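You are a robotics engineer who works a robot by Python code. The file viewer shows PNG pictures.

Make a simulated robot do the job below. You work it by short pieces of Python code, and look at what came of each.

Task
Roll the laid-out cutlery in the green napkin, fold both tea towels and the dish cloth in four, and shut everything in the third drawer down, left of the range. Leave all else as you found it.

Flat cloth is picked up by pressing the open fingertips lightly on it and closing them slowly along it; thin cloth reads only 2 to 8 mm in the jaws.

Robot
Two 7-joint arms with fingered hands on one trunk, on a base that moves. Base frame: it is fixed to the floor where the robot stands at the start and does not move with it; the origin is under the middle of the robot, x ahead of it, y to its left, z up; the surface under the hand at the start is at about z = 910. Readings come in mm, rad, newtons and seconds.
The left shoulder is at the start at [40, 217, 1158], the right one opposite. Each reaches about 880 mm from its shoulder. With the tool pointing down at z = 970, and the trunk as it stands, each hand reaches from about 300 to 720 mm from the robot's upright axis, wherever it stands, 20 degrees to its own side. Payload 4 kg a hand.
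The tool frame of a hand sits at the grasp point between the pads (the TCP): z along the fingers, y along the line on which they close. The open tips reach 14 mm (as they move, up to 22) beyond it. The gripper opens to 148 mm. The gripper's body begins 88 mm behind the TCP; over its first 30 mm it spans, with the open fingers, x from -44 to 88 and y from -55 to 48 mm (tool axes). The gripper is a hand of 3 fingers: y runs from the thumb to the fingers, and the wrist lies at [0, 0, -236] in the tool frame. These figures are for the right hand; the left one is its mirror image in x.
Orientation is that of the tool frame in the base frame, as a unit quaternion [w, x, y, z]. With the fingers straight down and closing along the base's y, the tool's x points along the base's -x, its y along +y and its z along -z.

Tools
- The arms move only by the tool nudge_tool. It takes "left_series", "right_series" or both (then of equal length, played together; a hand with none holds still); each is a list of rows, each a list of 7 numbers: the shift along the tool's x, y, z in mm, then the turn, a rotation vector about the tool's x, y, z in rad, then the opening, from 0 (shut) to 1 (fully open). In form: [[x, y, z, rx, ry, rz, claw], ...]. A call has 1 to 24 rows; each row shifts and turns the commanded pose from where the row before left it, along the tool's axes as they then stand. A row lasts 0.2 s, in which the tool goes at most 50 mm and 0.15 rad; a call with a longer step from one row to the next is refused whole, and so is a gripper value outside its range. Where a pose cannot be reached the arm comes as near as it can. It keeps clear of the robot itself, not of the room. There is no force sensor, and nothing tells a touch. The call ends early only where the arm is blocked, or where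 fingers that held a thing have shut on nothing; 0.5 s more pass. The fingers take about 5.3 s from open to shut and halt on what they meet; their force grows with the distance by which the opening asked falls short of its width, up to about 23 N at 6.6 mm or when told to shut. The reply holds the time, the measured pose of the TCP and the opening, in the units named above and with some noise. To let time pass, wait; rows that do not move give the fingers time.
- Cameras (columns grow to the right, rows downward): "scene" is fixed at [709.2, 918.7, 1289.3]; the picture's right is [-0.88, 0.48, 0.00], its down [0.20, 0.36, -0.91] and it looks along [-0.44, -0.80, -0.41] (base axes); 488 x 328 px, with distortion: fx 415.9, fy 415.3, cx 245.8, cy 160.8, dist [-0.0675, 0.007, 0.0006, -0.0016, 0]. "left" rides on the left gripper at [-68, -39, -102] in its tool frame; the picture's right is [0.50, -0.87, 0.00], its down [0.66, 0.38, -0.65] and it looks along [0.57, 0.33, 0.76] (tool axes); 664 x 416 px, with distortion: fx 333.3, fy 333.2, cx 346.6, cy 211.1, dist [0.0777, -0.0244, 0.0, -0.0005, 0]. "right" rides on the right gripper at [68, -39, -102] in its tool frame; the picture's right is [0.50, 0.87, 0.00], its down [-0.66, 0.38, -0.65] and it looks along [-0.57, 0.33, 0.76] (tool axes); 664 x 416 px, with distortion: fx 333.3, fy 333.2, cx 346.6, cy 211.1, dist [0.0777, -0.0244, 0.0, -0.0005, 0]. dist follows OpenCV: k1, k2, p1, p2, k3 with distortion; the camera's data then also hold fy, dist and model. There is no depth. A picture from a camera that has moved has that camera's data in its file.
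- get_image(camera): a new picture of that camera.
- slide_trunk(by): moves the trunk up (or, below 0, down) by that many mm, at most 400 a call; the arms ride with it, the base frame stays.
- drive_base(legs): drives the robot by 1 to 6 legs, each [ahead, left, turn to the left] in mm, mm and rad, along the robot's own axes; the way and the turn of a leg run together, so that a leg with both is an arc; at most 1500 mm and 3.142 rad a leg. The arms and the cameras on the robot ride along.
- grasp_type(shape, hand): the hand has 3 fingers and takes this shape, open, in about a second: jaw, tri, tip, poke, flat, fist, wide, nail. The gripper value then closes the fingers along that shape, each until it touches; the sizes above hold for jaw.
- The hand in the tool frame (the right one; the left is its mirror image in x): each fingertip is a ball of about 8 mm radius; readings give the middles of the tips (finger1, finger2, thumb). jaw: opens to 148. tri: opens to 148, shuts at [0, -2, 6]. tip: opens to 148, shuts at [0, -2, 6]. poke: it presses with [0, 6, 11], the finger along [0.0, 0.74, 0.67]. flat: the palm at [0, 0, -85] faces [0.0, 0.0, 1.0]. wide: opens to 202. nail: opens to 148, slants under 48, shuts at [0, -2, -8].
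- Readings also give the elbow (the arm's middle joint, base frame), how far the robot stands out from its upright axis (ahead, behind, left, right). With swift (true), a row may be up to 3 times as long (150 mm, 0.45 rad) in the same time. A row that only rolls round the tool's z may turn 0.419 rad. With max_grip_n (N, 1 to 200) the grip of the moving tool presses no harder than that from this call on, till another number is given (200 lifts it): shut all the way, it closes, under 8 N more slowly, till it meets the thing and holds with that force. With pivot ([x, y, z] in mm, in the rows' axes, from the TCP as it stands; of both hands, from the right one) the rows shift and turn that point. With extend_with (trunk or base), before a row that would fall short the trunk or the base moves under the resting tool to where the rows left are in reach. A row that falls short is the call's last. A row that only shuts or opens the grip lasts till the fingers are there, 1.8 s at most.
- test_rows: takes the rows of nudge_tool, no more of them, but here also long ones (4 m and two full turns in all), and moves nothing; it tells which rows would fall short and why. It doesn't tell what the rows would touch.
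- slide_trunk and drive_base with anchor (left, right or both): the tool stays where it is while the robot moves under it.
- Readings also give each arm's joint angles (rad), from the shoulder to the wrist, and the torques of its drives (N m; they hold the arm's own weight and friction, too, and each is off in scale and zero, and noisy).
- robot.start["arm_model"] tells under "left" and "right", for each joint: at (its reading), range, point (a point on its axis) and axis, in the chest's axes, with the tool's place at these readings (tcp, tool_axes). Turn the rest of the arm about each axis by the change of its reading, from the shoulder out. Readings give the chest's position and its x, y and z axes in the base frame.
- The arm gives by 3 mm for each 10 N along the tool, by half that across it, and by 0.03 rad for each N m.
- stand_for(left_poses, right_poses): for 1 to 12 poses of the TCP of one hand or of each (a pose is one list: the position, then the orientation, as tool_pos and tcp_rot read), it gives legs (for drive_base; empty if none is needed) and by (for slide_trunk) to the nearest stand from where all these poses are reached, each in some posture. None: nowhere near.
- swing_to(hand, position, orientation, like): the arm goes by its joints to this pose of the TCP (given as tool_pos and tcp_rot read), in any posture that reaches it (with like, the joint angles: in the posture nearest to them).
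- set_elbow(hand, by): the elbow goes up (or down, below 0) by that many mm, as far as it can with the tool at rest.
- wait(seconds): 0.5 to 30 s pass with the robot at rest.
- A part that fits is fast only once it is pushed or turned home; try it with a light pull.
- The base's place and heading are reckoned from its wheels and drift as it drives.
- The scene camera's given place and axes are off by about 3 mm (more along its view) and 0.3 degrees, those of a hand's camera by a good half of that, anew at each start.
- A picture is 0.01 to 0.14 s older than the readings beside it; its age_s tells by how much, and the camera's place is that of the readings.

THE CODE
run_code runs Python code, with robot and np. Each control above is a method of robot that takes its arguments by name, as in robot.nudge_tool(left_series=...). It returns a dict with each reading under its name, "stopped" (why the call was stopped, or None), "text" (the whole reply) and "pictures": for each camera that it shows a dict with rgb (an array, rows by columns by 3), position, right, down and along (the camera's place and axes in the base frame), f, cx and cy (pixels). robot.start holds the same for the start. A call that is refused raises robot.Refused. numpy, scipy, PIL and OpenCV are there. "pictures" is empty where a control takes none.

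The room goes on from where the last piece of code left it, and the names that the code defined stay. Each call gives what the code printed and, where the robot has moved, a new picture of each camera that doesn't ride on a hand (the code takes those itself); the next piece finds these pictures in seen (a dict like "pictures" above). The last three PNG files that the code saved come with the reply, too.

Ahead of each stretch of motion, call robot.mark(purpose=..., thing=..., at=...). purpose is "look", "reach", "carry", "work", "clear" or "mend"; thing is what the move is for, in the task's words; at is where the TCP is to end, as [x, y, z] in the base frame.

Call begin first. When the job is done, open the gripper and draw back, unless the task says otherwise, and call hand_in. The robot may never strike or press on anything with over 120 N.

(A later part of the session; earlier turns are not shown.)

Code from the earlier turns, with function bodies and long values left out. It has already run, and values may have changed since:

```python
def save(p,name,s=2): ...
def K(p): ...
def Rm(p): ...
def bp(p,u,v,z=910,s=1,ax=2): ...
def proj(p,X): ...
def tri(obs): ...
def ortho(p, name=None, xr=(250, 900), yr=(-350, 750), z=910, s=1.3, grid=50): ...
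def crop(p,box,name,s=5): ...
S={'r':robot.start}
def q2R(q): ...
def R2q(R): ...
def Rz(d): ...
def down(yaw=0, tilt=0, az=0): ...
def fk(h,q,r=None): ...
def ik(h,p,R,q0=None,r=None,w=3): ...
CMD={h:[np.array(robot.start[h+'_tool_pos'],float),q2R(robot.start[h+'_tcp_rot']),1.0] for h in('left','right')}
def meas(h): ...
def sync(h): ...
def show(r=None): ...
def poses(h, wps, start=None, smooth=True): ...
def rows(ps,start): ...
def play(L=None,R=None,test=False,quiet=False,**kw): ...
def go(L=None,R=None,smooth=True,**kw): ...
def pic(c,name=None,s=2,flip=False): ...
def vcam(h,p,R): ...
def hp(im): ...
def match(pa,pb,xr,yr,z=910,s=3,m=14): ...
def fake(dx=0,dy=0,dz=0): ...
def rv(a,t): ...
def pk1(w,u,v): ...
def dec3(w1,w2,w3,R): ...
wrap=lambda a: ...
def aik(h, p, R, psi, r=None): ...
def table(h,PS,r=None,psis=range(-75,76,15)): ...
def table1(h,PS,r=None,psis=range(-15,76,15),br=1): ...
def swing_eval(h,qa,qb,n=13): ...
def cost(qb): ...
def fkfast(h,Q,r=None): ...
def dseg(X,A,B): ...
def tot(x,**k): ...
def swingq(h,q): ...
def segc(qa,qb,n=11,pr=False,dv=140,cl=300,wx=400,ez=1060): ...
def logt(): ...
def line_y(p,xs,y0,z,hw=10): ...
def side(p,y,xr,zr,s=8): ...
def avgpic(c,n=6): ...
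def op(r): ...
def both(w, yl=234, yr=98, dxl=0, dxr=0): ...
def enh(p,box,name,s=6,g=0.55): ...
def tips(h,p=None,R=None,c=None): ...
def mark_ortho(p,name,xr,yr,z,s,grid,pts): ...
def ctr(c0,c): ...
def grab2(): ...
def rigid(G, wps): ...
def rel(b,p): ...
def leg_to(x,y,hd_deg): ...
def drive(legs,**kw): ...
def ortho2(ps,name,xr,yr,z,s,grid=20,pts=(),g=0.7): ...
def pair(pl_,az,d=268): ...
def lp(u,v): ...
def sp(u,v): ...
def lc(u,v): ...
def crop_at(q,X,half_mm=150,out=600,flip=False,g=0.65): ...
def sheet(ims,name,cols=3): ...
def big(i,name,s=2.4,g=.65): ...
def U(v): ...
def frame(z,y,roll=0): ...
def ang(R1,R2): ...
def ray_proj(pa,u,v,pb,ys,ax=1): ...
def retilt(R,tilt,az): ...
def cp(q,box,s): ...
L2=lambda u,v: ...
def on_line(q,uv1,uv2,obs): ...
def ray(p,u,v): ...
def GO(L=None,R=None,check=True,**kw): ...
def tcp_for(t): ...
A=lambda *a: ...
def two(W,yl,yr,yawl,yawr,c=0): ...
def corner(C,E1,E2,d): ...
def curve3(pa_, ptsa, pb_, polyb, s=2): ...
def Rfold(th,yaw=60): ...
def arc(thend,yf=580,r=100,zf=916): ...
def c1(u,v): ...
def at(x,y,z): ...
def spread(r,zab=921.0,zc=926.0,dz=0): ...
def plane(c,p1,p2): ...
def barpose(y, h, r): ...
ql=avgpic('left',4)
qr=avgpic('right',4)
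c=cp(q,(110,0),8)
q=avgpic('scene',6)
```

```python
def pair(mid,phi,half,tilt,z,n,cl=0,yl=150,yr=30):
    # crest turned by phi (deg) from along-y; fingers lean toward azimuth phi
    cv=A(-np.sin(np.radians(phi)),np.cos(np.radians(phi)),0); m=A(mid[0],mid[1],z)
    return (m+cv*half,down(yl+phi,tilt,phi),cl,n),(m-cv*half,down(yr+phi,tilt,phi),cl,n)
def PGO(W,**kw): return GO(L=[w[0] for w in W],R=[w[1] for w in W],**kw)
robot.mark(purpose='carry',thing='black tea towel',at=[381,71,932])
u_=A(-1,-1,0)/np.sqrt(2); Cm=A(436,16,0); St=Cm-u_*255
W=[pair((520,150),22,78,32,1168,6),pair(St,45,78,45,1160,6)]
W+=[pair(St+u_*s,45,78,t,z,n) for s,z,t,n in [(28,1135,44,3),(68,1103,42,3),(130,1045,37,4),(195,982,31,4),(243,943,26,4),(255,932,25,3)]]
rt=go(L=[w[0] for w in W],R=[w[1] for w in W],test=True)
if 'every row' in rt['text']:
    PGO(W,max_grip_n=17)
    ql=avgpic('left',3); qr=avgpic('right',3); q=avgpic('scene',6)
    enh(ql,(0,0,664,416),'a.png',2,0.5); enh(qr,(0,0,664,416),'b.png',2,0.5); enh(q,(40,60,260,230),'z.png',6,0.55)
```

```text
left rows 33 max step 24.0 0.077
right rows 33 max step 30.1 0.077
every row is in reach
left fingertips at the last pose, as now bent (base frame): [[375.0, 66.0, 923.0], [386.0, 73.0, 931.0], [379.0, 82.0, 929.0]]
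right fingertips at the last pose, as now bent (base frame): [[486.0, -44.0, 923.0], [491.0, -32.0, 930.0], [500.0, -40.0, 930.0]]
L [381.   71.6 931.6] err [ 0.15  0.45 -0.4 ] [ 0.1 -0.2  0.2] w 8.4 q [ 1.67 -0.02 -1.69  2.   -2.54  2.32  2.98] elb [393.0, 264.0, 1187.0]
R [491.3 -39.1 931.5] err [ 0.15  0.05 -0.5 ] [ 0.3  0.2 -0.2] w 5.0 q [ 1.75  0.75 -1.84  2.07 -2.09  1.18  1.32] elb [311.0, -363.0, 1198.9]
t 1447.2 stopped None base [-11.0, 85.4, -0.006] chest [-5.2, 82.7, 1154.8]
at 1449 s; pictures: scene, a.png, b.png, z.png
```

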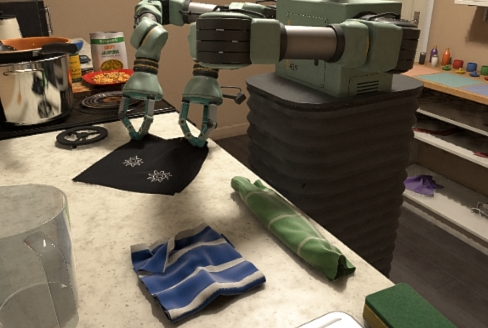

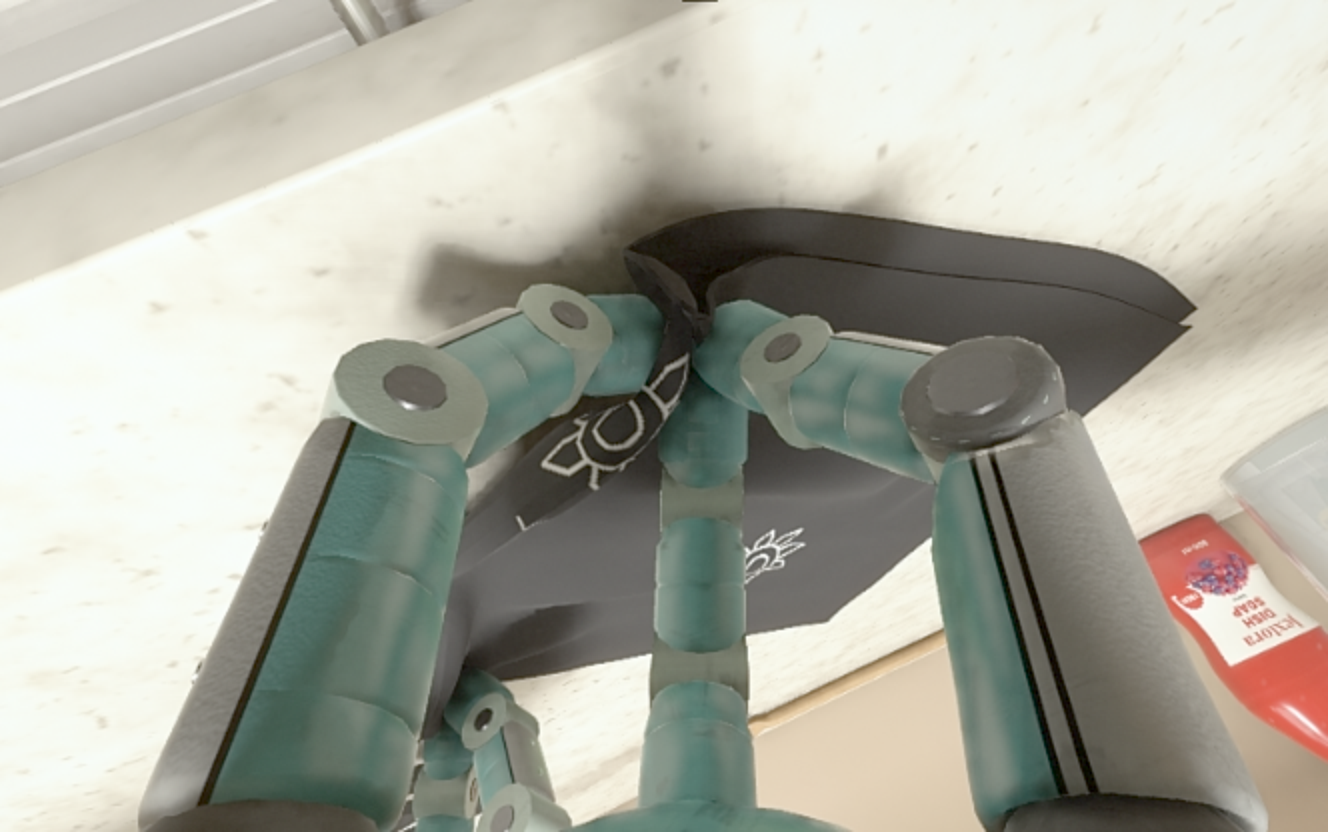

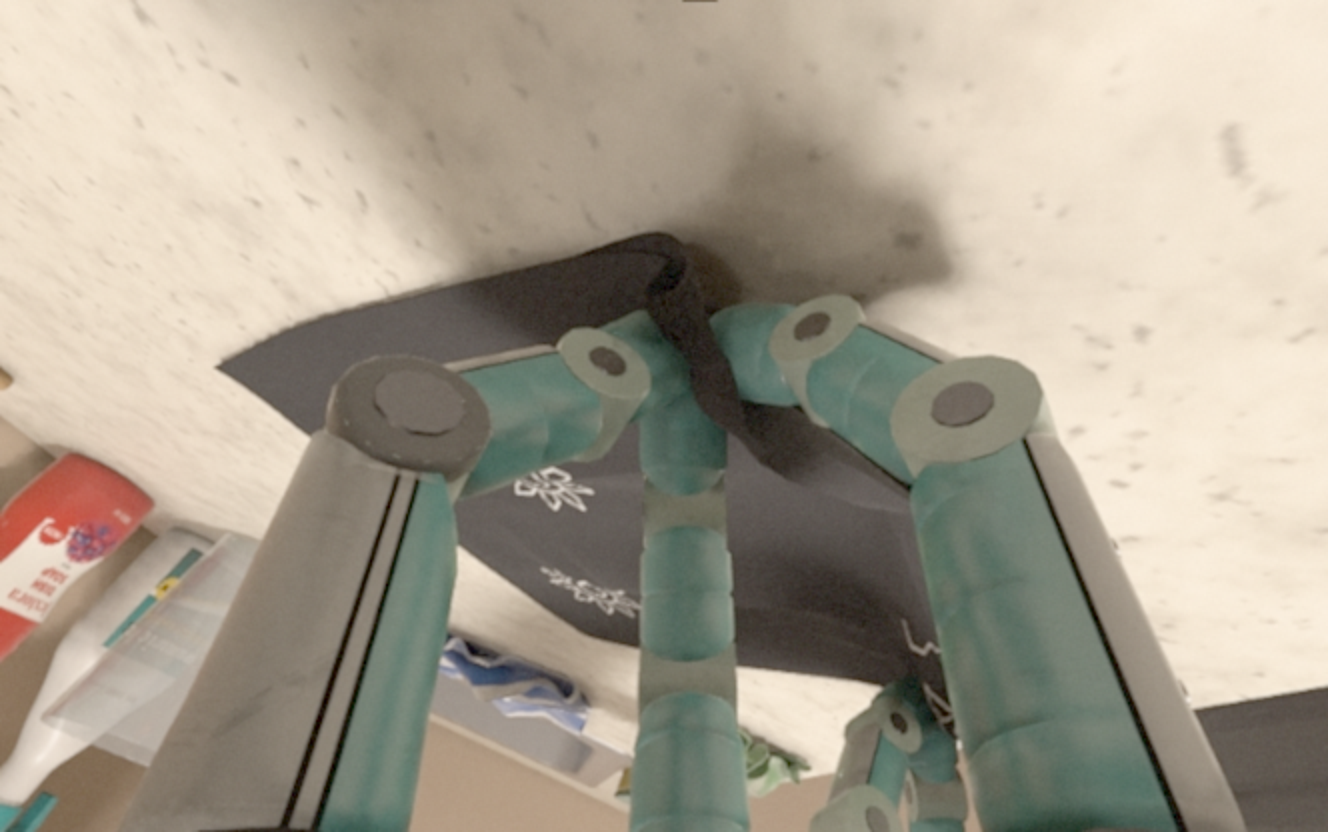

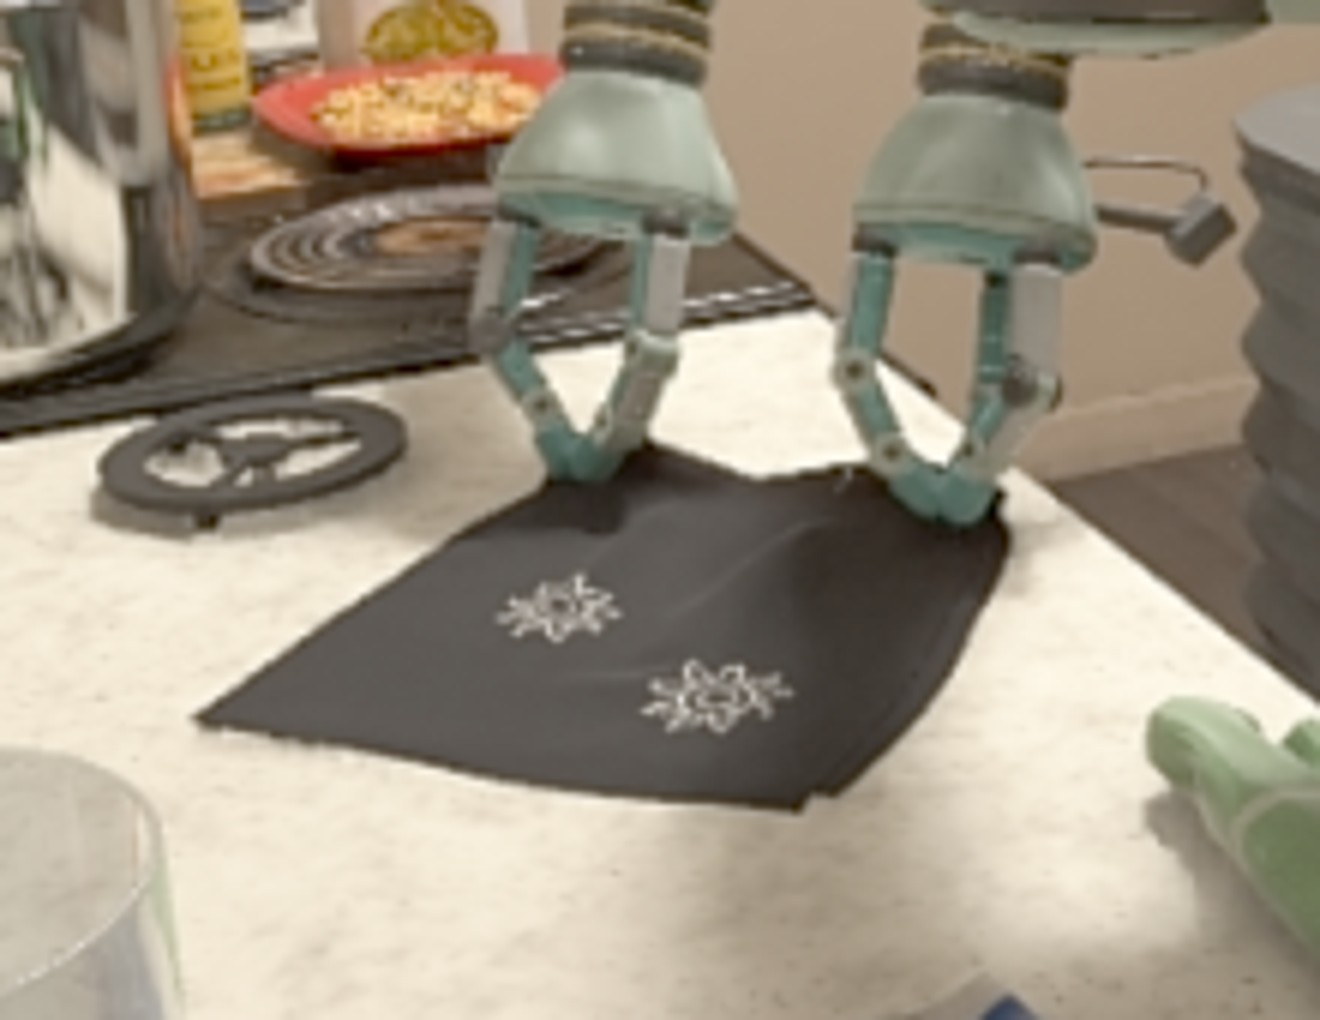

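```python
robot.mark(purpose='clear',thing='black tea towel',at=[375,65,960])
W=[pair(Cm+u_*2,45,79,25,938,4,0.28),pair(Cm+u_*10,45,79,22,968,3,0.34)]
L_=[w[0] for w in W]+[(A(470,150,1000),down(165,8,45),0.46,5),(A(590,175,990),down(135),0.46,5)]
R_=[w[1] for w in W]+[(A(470,-35,995),down(75,8,45),0.46,5),(A(430,10,990),down(75),0.46,5)]
GO(L=L_,R=R_)
ql=avgpic('left',3); qr=avgpic('right',3); q=avgpic('scene',6)
enh(ql,(0,0,664,416),'a.png',2,0.5); enh(qr,(0,0,664,416),'b.png',2,0.5); enh(q,(40,60,260,230),'z.png',6,0.55)
```

```text
L [590.3 175.7 989.9] err [ 0.3  0.7 -0.1] [ 0.1 -0.  -0. ] w 67.2 q [ 1.76  0.28 -1.69  1.16 -2.    1.92  1.04] elb [384.0, 370.0, 1221.0]
R [430.3   9.6 989.4] err [ 0.3 -0.4 -0.6] [ 0.1 -0.1  0. ] w 67.0 q [ 1.97  0.41 -1.86  1.92 -1.74  1.59  1.2 ] elb [350.0, -255.0, 1283.0]
t 1453.8 stopped None base [-11.0, 85.5, -0.006] chest [-4.6, 84.1, 1155.8]
at 1454 s; pictures: scene, a.png, b.png, z.png
```

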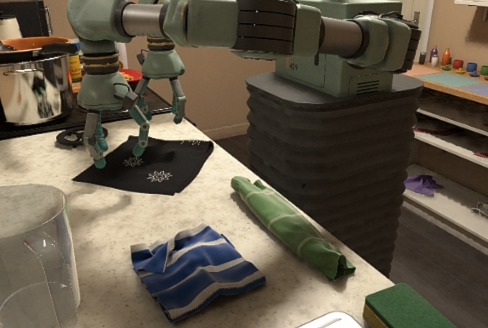

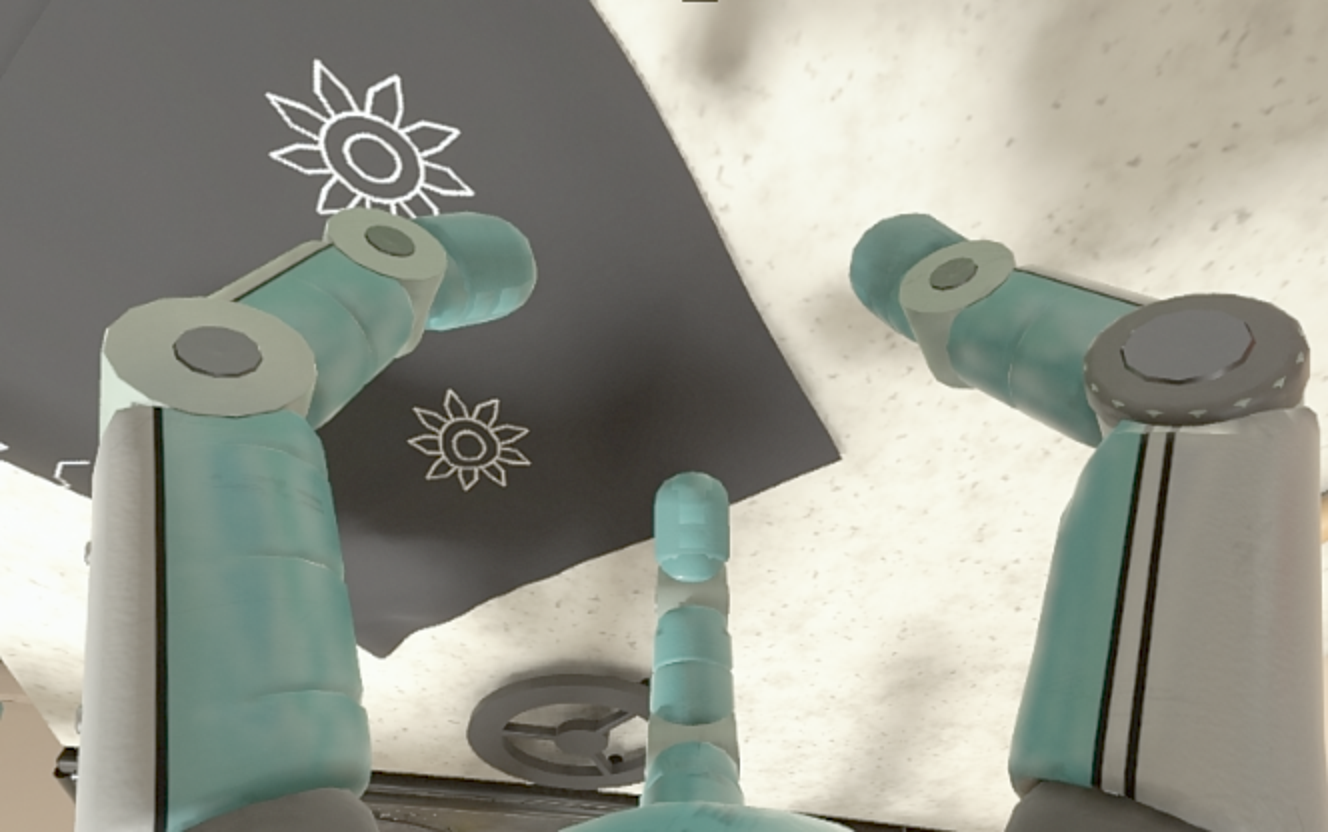

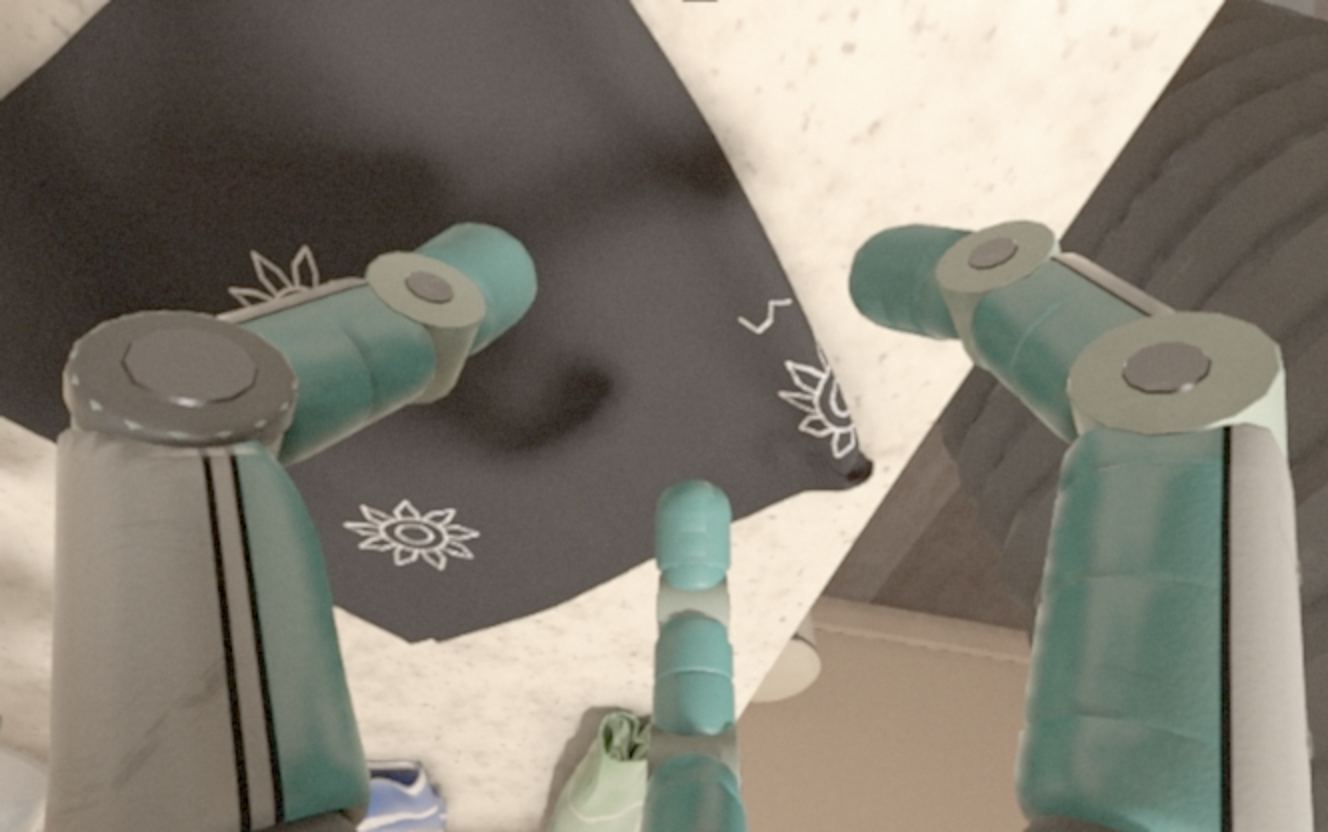

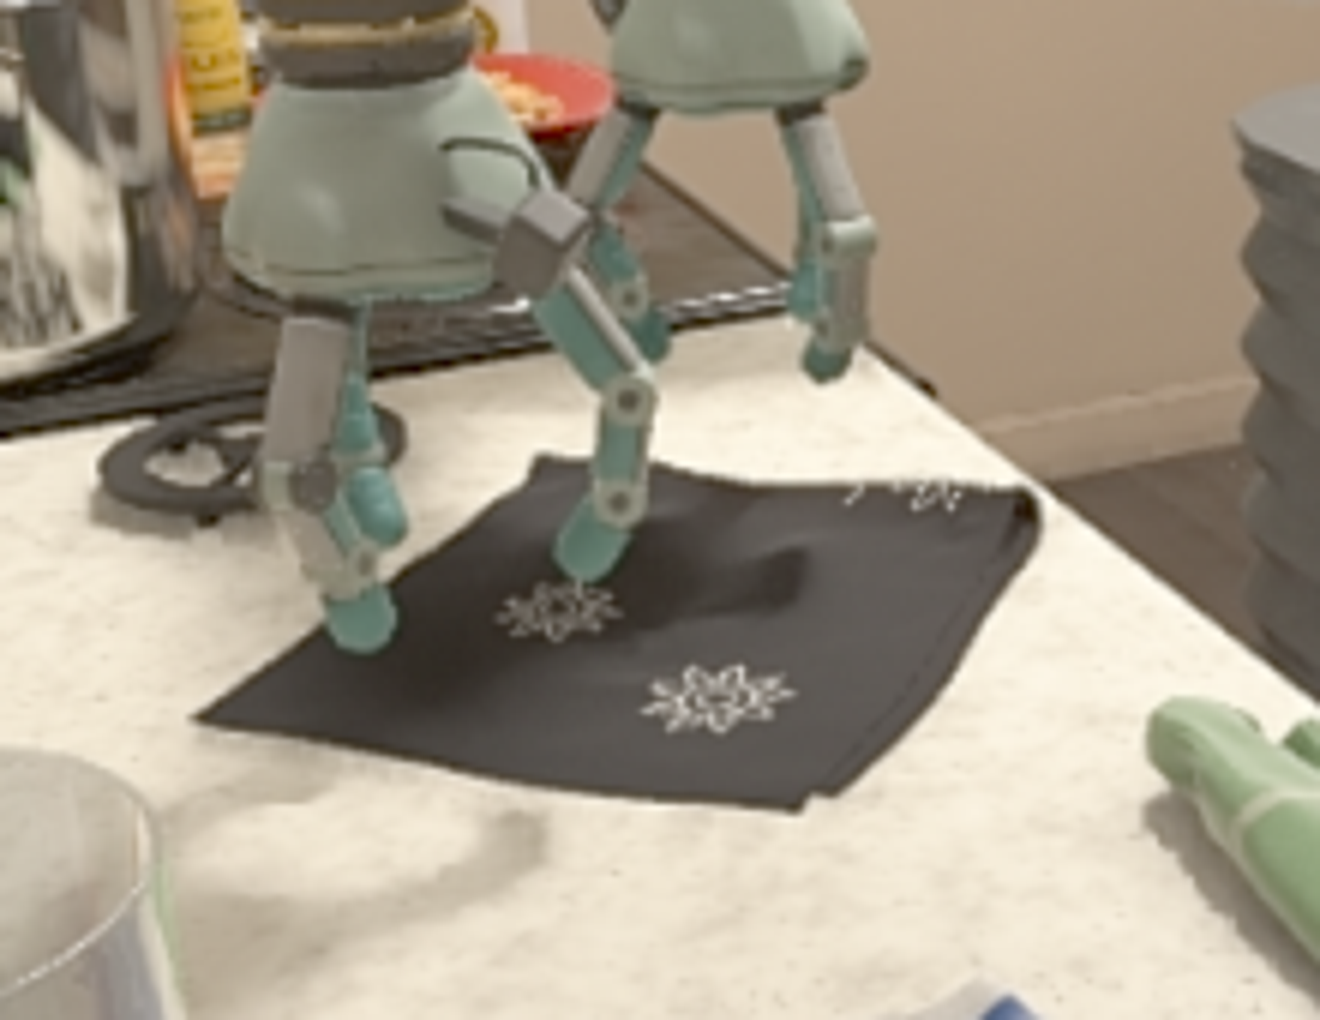

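```python
c=cp(q,(40,60),6)
print('hem far',bp(ql,842,459,914,2),bp(*c(192,717)[:3],914))
print('hem left',bp(qr,413,644,914,2),bp(qr,436,639,914,2),bp(*c(803,812)[:3],914),bp(*c(836,796)[:3],914))
print('crest right',bp(ql,383,659,917,2),bp(*c(540,455)[:3],920))
print('crest left',bp(qr,872,470,917,2),bp(*c(1035,495)[:3],920))
for u,v in [(592,0),(660,118),(720,235),(790,360)]: print('hem',bp(ql,u,v,914,2).round(1))
for u,v in [(632,0),(690,90),(745,190),(790,280),(830,365)]: print('crest',bp(qr,u,v,915,2).round(1))
ortho2([ql,qr],'o.png',(330,700),(-100,280),914,2.5,grid=50)
```

```text
hem far [668.14 100.27 914.  ] [658.4  104.58 914.  ]
hem left [504.57 254.73 914.  ] [494.17 247.71 914.  ] [500.64 265.05 914.  ] [488.05 260.28 914.  ]
crest right [504.13 -79.12 917.  ] [495.23 -66.53 920.  ]
crest left [342.18  85.42 917.  ] [334.03  74.42 920.  ]
hem [555.8 218.2 914. ]
hem [576.1 198.4 914. ]
hem [599.4 172.8 914. ]
hem [633.9 137.4 914. ]
crest [456.4 -34.5 915. ]
crest [439.3 -20.5 915. ]
crest [419.  -1. 915.]
crest [397.9  20.9 915. ]
crest [374.5  46.5 915. ]
at 1454 s; pictures: o.png
```

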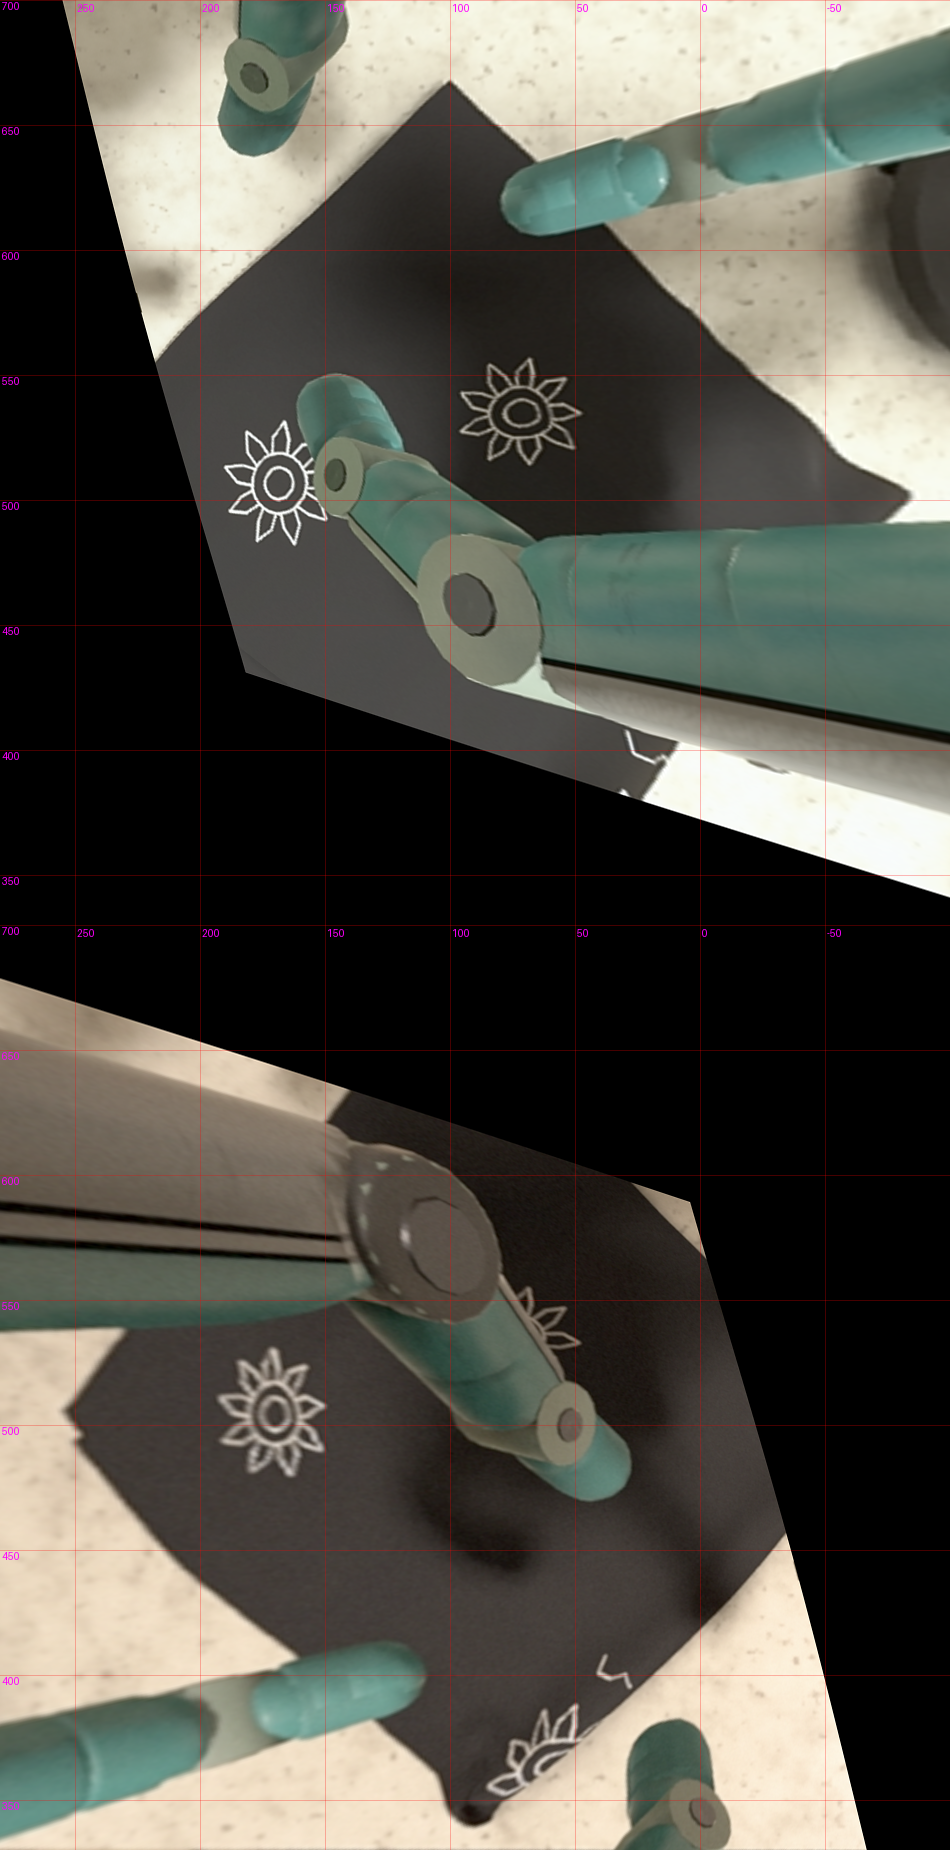

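```python
robot.mark(purpose='reach',thing='black tea towel',at=[579,170,923])
EH=A(591,182,0); EC=A(419,2,0); e_=(EC-EH)/np.linalg.norm(EC-EH)
def edgep(E,inw,d,cl,z): r=8+74*cl; X=E+inw*(d-0.5*max(r,10)); X[2]=z; return X
def edgepinch(EL,ER,dl,dr,cl=0.46,z=923,yl=None,yr=None):
    e=(ER-EL)/np.linalg.norm(ER-EL)
    f=lambda E,i,d,Rt:[(edgep(E,i,d,cl,z+14),Rt,cl,4),(edgep(E,i,d,cl,z),Rt,cl,3),(edgep(E,i,d,0.03,z),Rt,0.03,13),(None,None,0,2)]
    return dict(L=f(EL,e,dl,down(yl)),R=f(ER,-e,dr,down(yr)))
GO(**edgepinch(EH,EC,22,18,yl=136,yr=76),max_grip_n=17,smooth=False)
print(S['r']['left_fingertips'],S['r']['right_fingertips'])
ql=avgpic('left',3); qr=avgpic('right',3); q=avgpic('scene',6)
enh(ql,(0,0,664,416),'a.png',2,0.45); enh(qr,(0,0,664,416),'b.png',2,0.45); enh(q,(40,60,260,230),'z.png',6,0.5)
```

```text
L [580.  171.1 923.4] err [0.67 1.31 0.4 ] [ 0.2  0.2 -0. ] w 16.3 q [ 1.64  0.3  -1.69  1.24 -2.05  1.81  1.18] elb [388.0, 377.0, 1179.0]
R [427.9  11.5 924. ] err [-0.01  0.18  1.  ] [ 0.1 -0.1 -0.1] w 17.0 q [ 1.84  0.4  -1.91  1.94 -1.85  1.5   1.28] elb [365.0, -251.1, 1241.0]
t 1458.7 stopped None base [-11.0, 85.4, -0.006] chest [-5.1, 84.1, 1155.8]
[[-8.1, 3.0, 1.8], [9.1, 4.5, 1.7], [-0.4, -10.0, 3.1]] [[5.4, 2.6, 1.4], [-4.9, 5.8, 1.0], [0.3, -11.9, 3.1]]
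at 1459 s; pictures: scene, a.png, b.png, z.png
```

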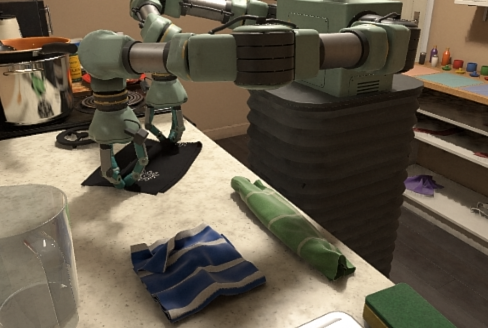

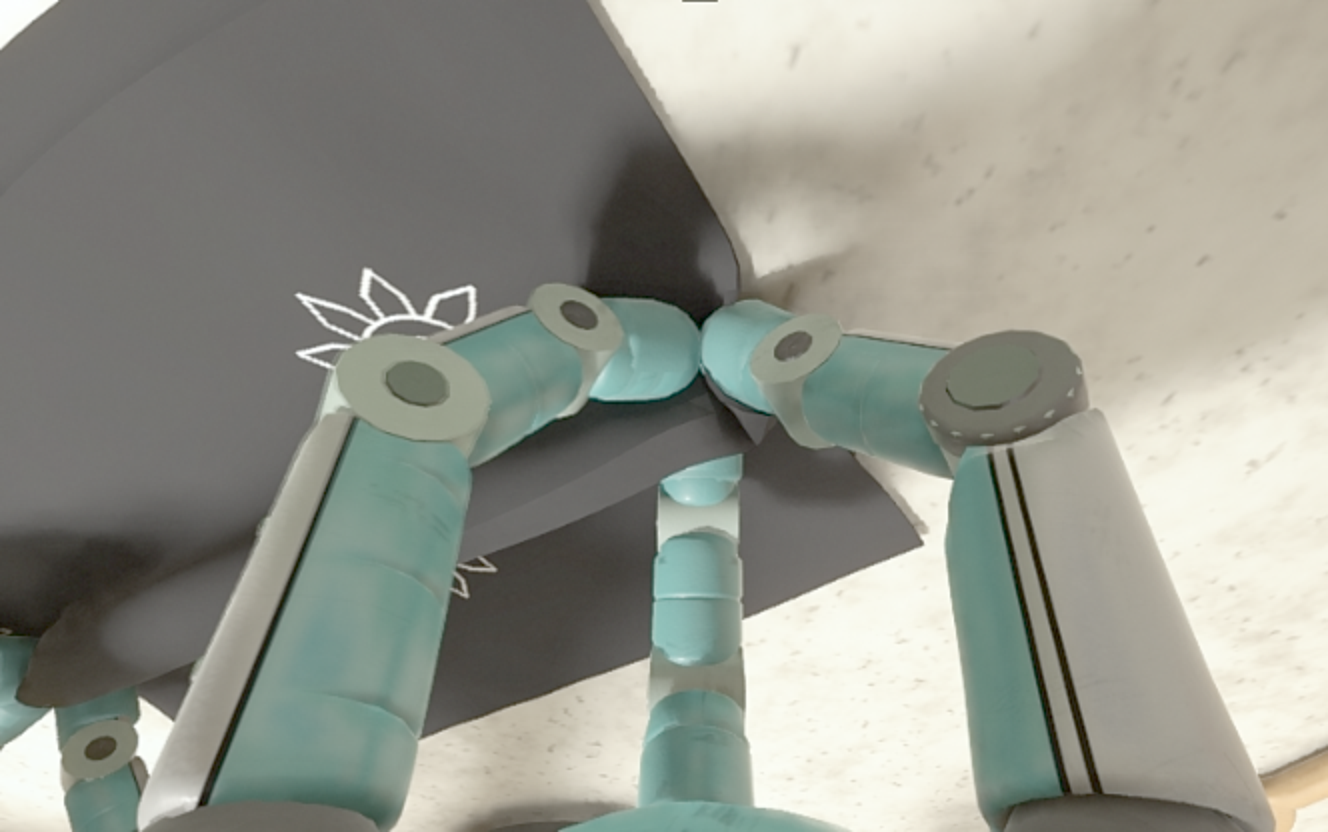

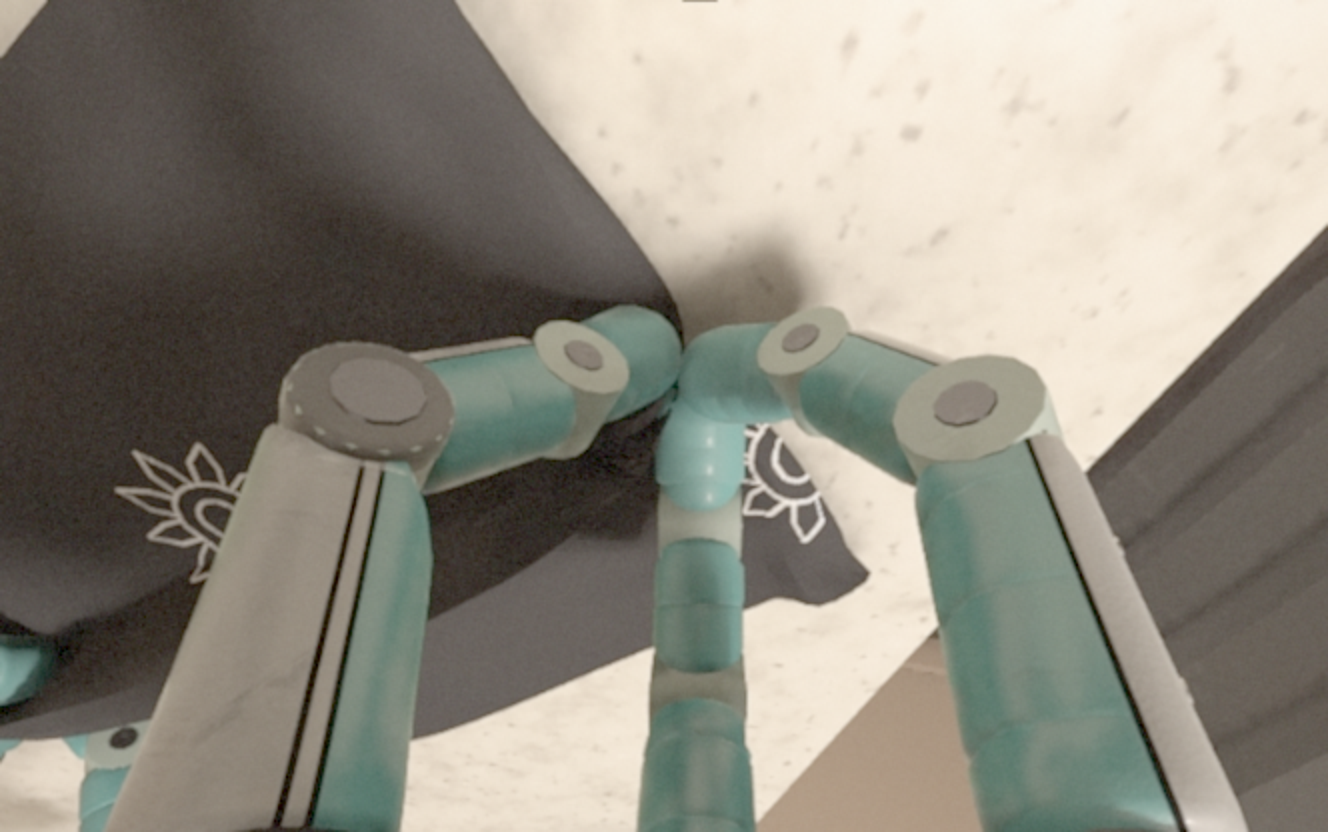

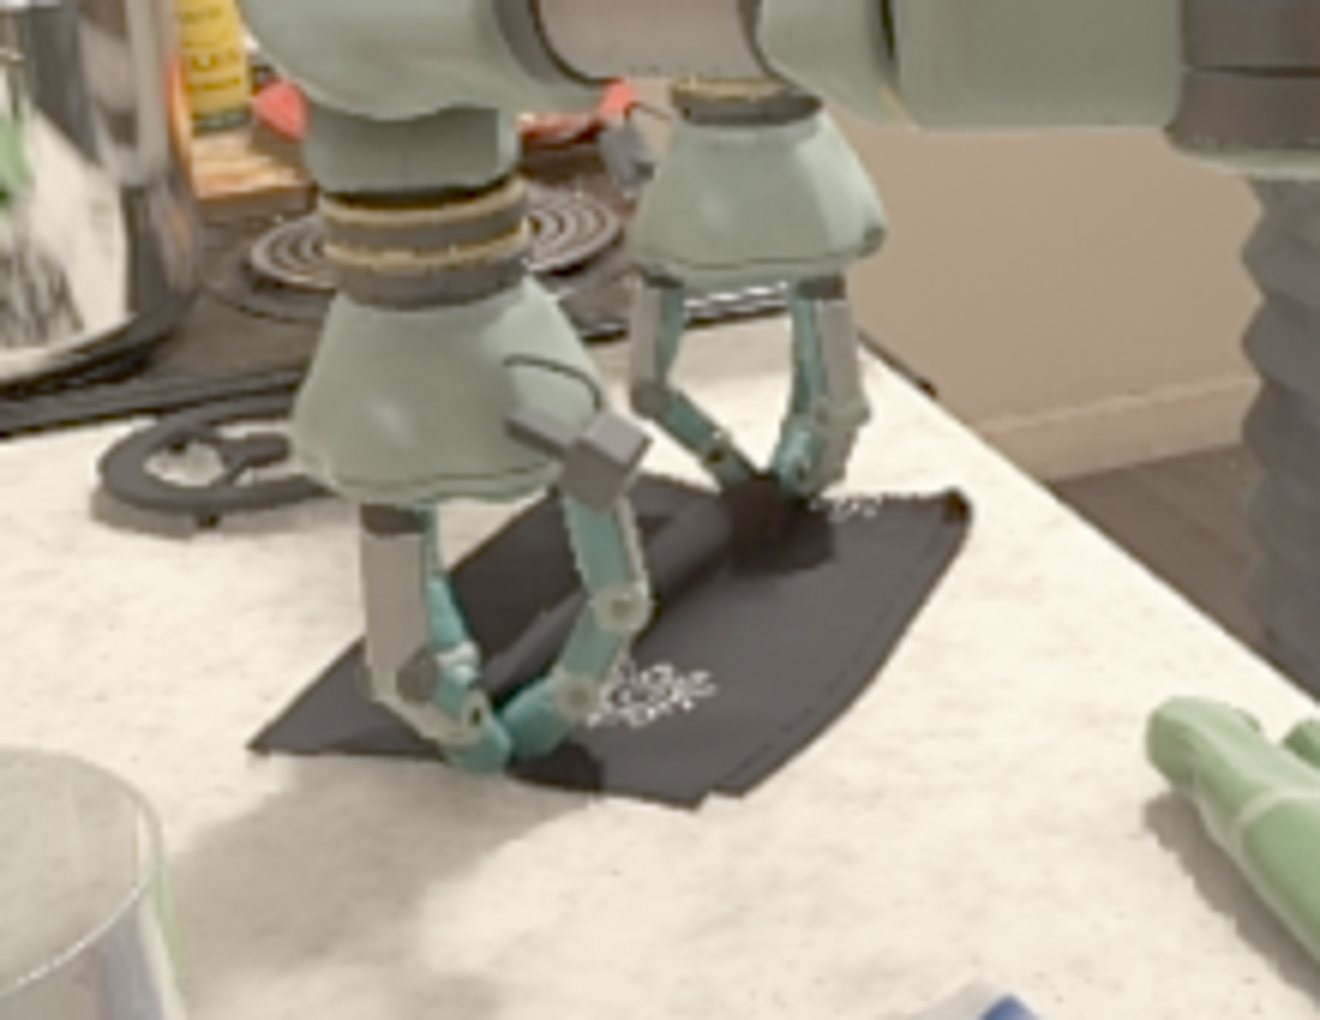

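```python
robot.mark(purpose='work',thing='black tea towel',at=[579,170,950])
pL,pR=CMD['left'][0].copy(),CMD['right'][0].copy()
GO(L=[(pL+A(0,0,4),None,0,3),(pL+A(0,0,26),None,0,4)],R=[(pR+A(0,0,4),None,0,3),(pR+A(0,0,26),None,0,4)],max_grip_n=17)
print(S['r']['left_fingertips'],S['r']['right_fingertips'])
ql=avgpic('left',3); qr=avgpic('right',3); q=avgpic('scene',6)
enh(ql,(0,0,664,416),'a.png',2,0.45); enh(qr,(0,0,664,416),'b.png',2,0.45); enh(q,(40,60,260,230),'z.png',6,0.5)
```

```text
L [579.3 170.9 948.8] err [-0.03  1.11 -0.2 ] [ 0.2  0.2 -0. ] w 14.4 q [ 1.69  0.3  -1.69  1.24 -2.03  1.85  1.16] elb [386.0, 378.0, 1196.0]
R [428.4  11.5 949.1] err [0.49 0.18 0.1 ] [ 0.1  0.1 -0.1] w 17.0 q [ 1.89  0.41 -1.89  1.94 -1.81  1.54  1.24] elb [360.0, -252.0, 1257.0]
t 1461.3 stopped None base [-11.0, 85.4, -0.006] chest [-4.4, 84.2, 1155.8]
[[-7.9, 3.2, 1.7], [8.7, 4.3, 3.1], [0.1, -9.6, 4.0]] [[5.4, 2.6, 1.4], [-4.9, 5.8, 1.0], [0.3, -11.9, 3.1]]
at 1465 s; pictures: scene, a.png, b.png, z.png
```

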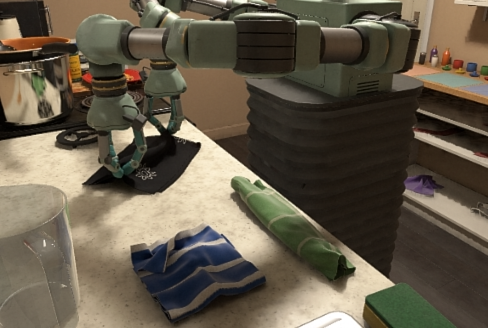

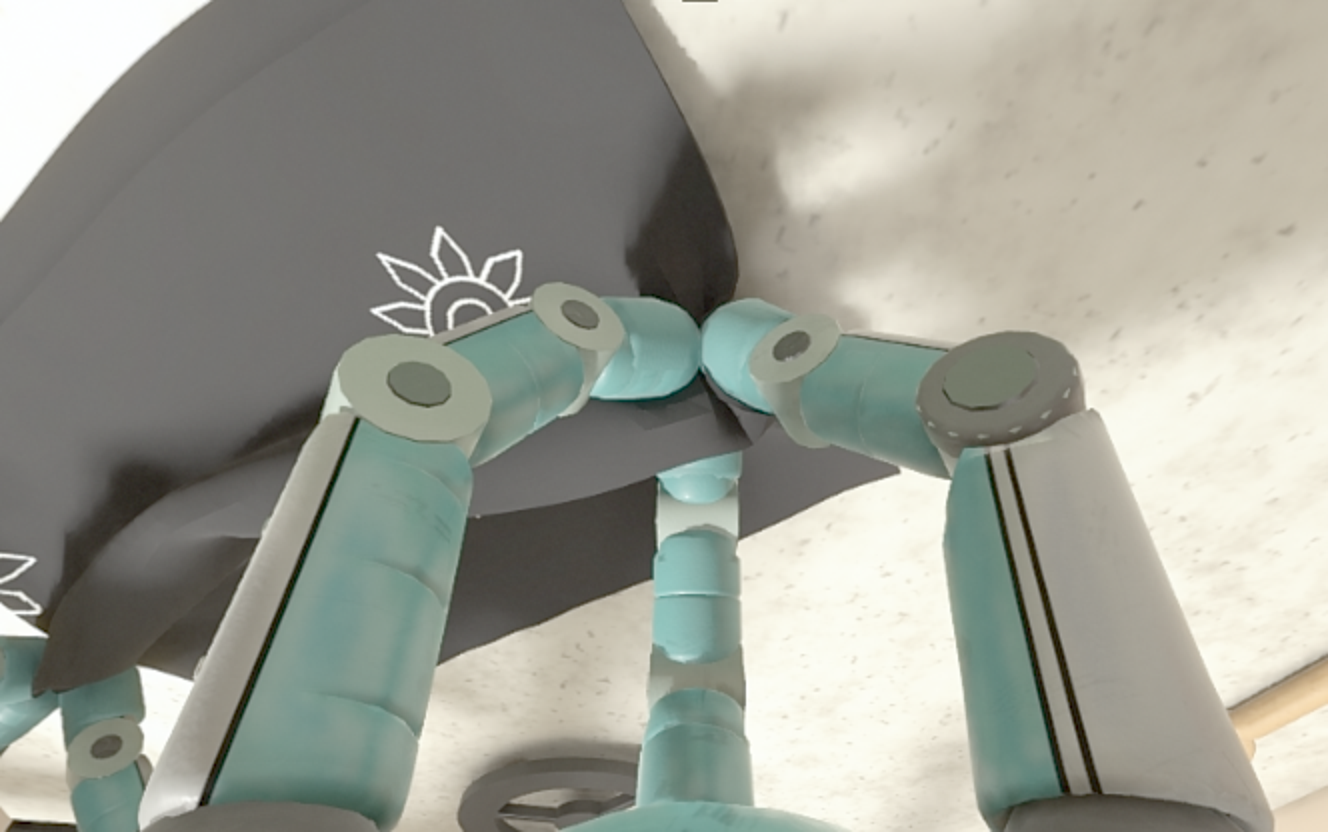

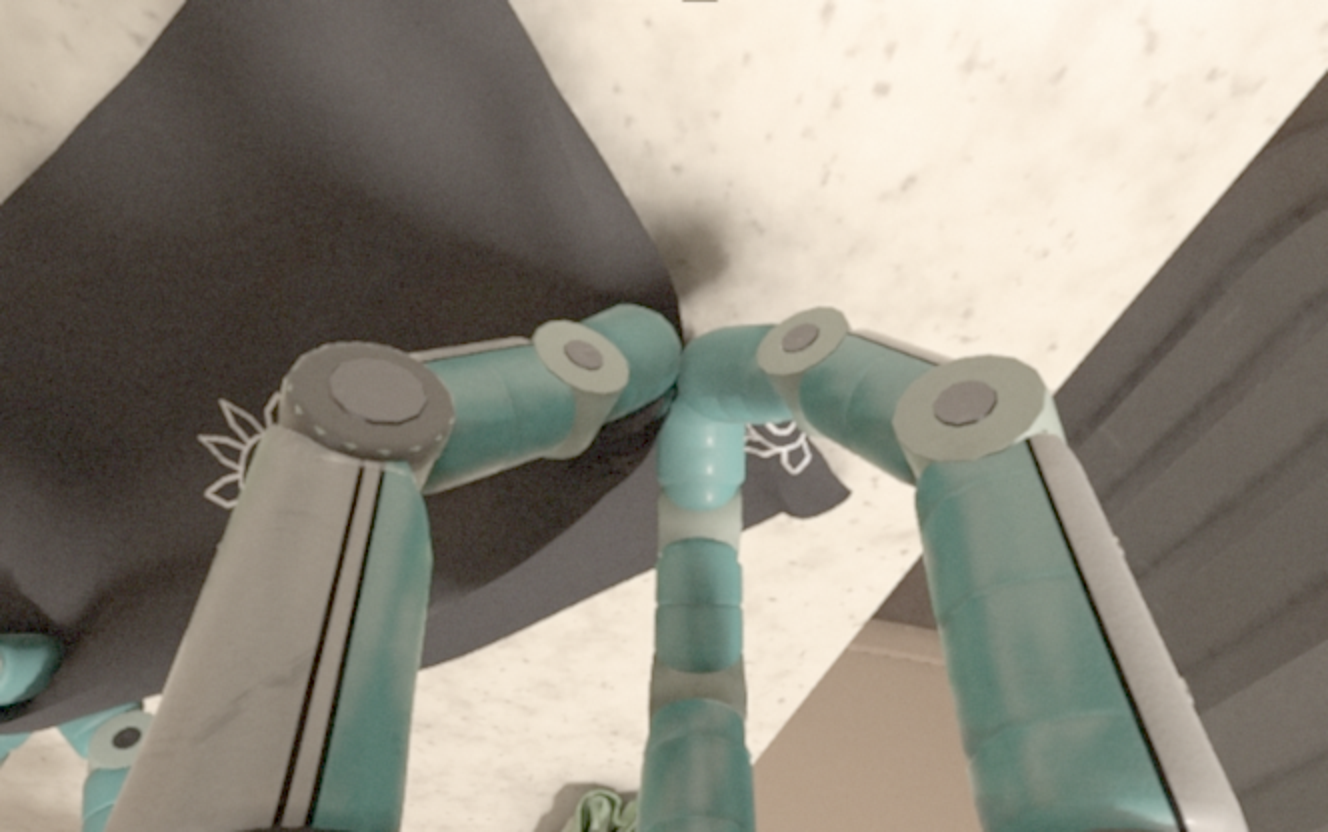

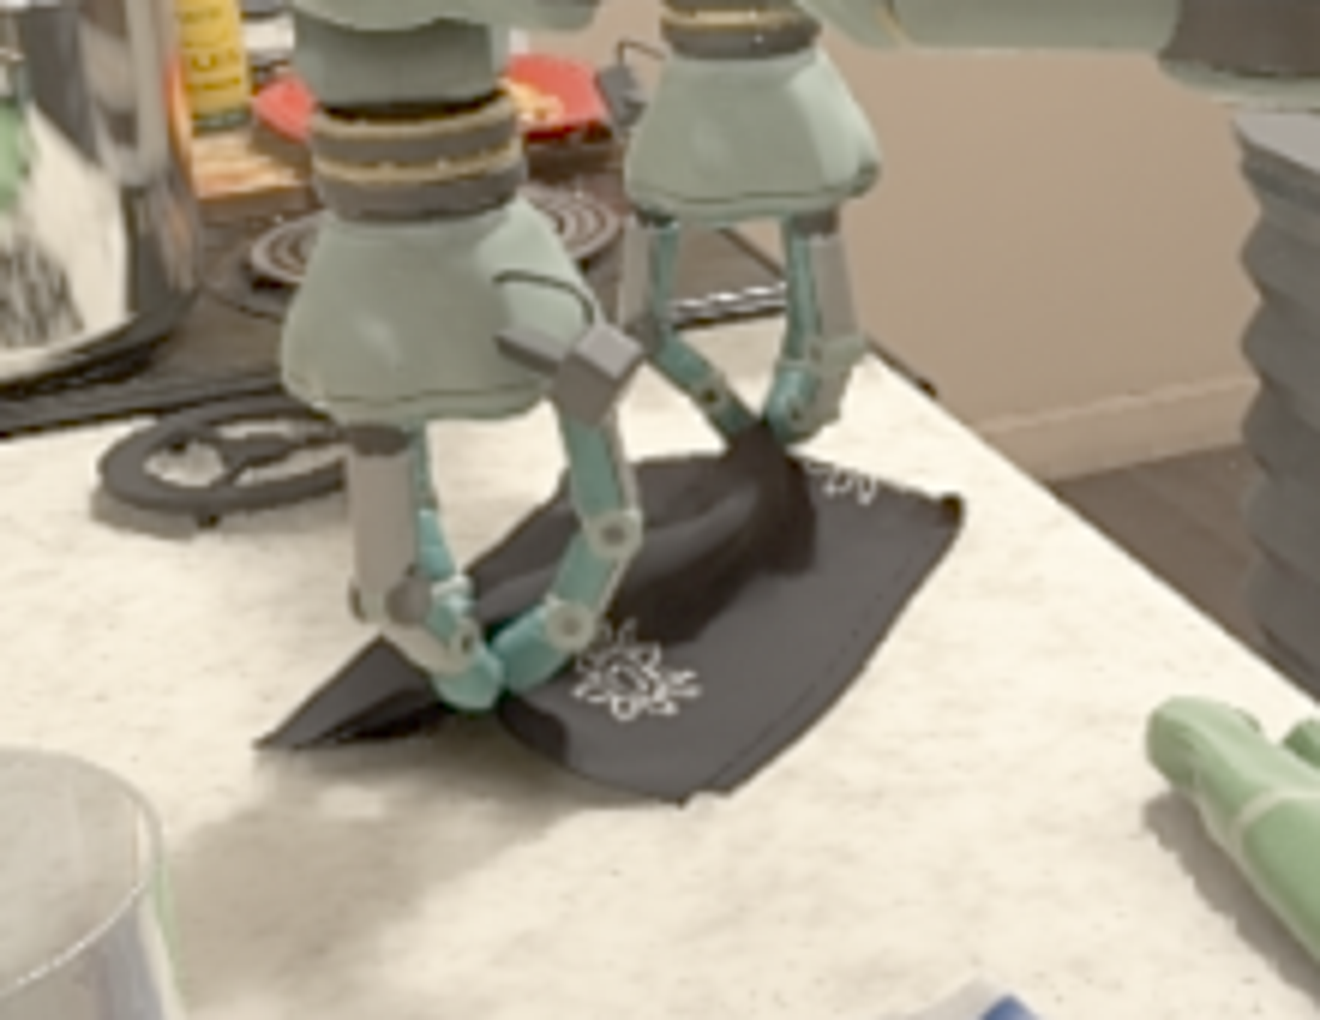

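```python
GO(L=[(pL+A(0,0,112)-e_*3,None,0,8)],R=[(pR+A(0,0,112)+e_*3,None,0,8)],max_grip_n=17)
print(S['r']['left_fingertips'],S['r']['right_fingertips'])
ql=avgpic('left',3); qr=avgpic('right',3); q=avgpic('scene',6)
enh(ql,(0,0,664,416),'a.png',2,0.45); enh(qr,(0,0,664,416),'b.png',2,0.45); enh(q,(40,60,260,230),'z.png',6,0.45)
```

```text
L [ 581.2  172.9 1035.4] err [-0.2   0.94  0.4 ] [ 0.2  0.2 -0. ] w 14.2 q [ 1.85  0.27 -1.7   1.16 -1.96  1.99  1.03] elb [378.0, 368.0, 1251.0]
R [ 425.4    9.7 1035.2] err [-0.43  0.55  0.2 ] [ 0.1 -0.1 -0.1] w 17.0 q [ 2.06  0.42 -1.84  1.89 -1.66  1.66  1.11] elb [337.0, -255.0, 1312.0]
t 1471.6 stopped None base [-11.0, 85.4, -0.006] chest [-5.0, 84.1, 1154.5]
[[-7.5, 1.7, 2.9], [9.2, 2.5, 2.9], [0.4, -10.7, 3.8]] [[5.4, 2.6, 1.4], [-4.9, 5.8, 1.0], [0.3, -11.9, 3.1]]
at 1476 s; pictures: scene, a.png, b.png, z.png
```

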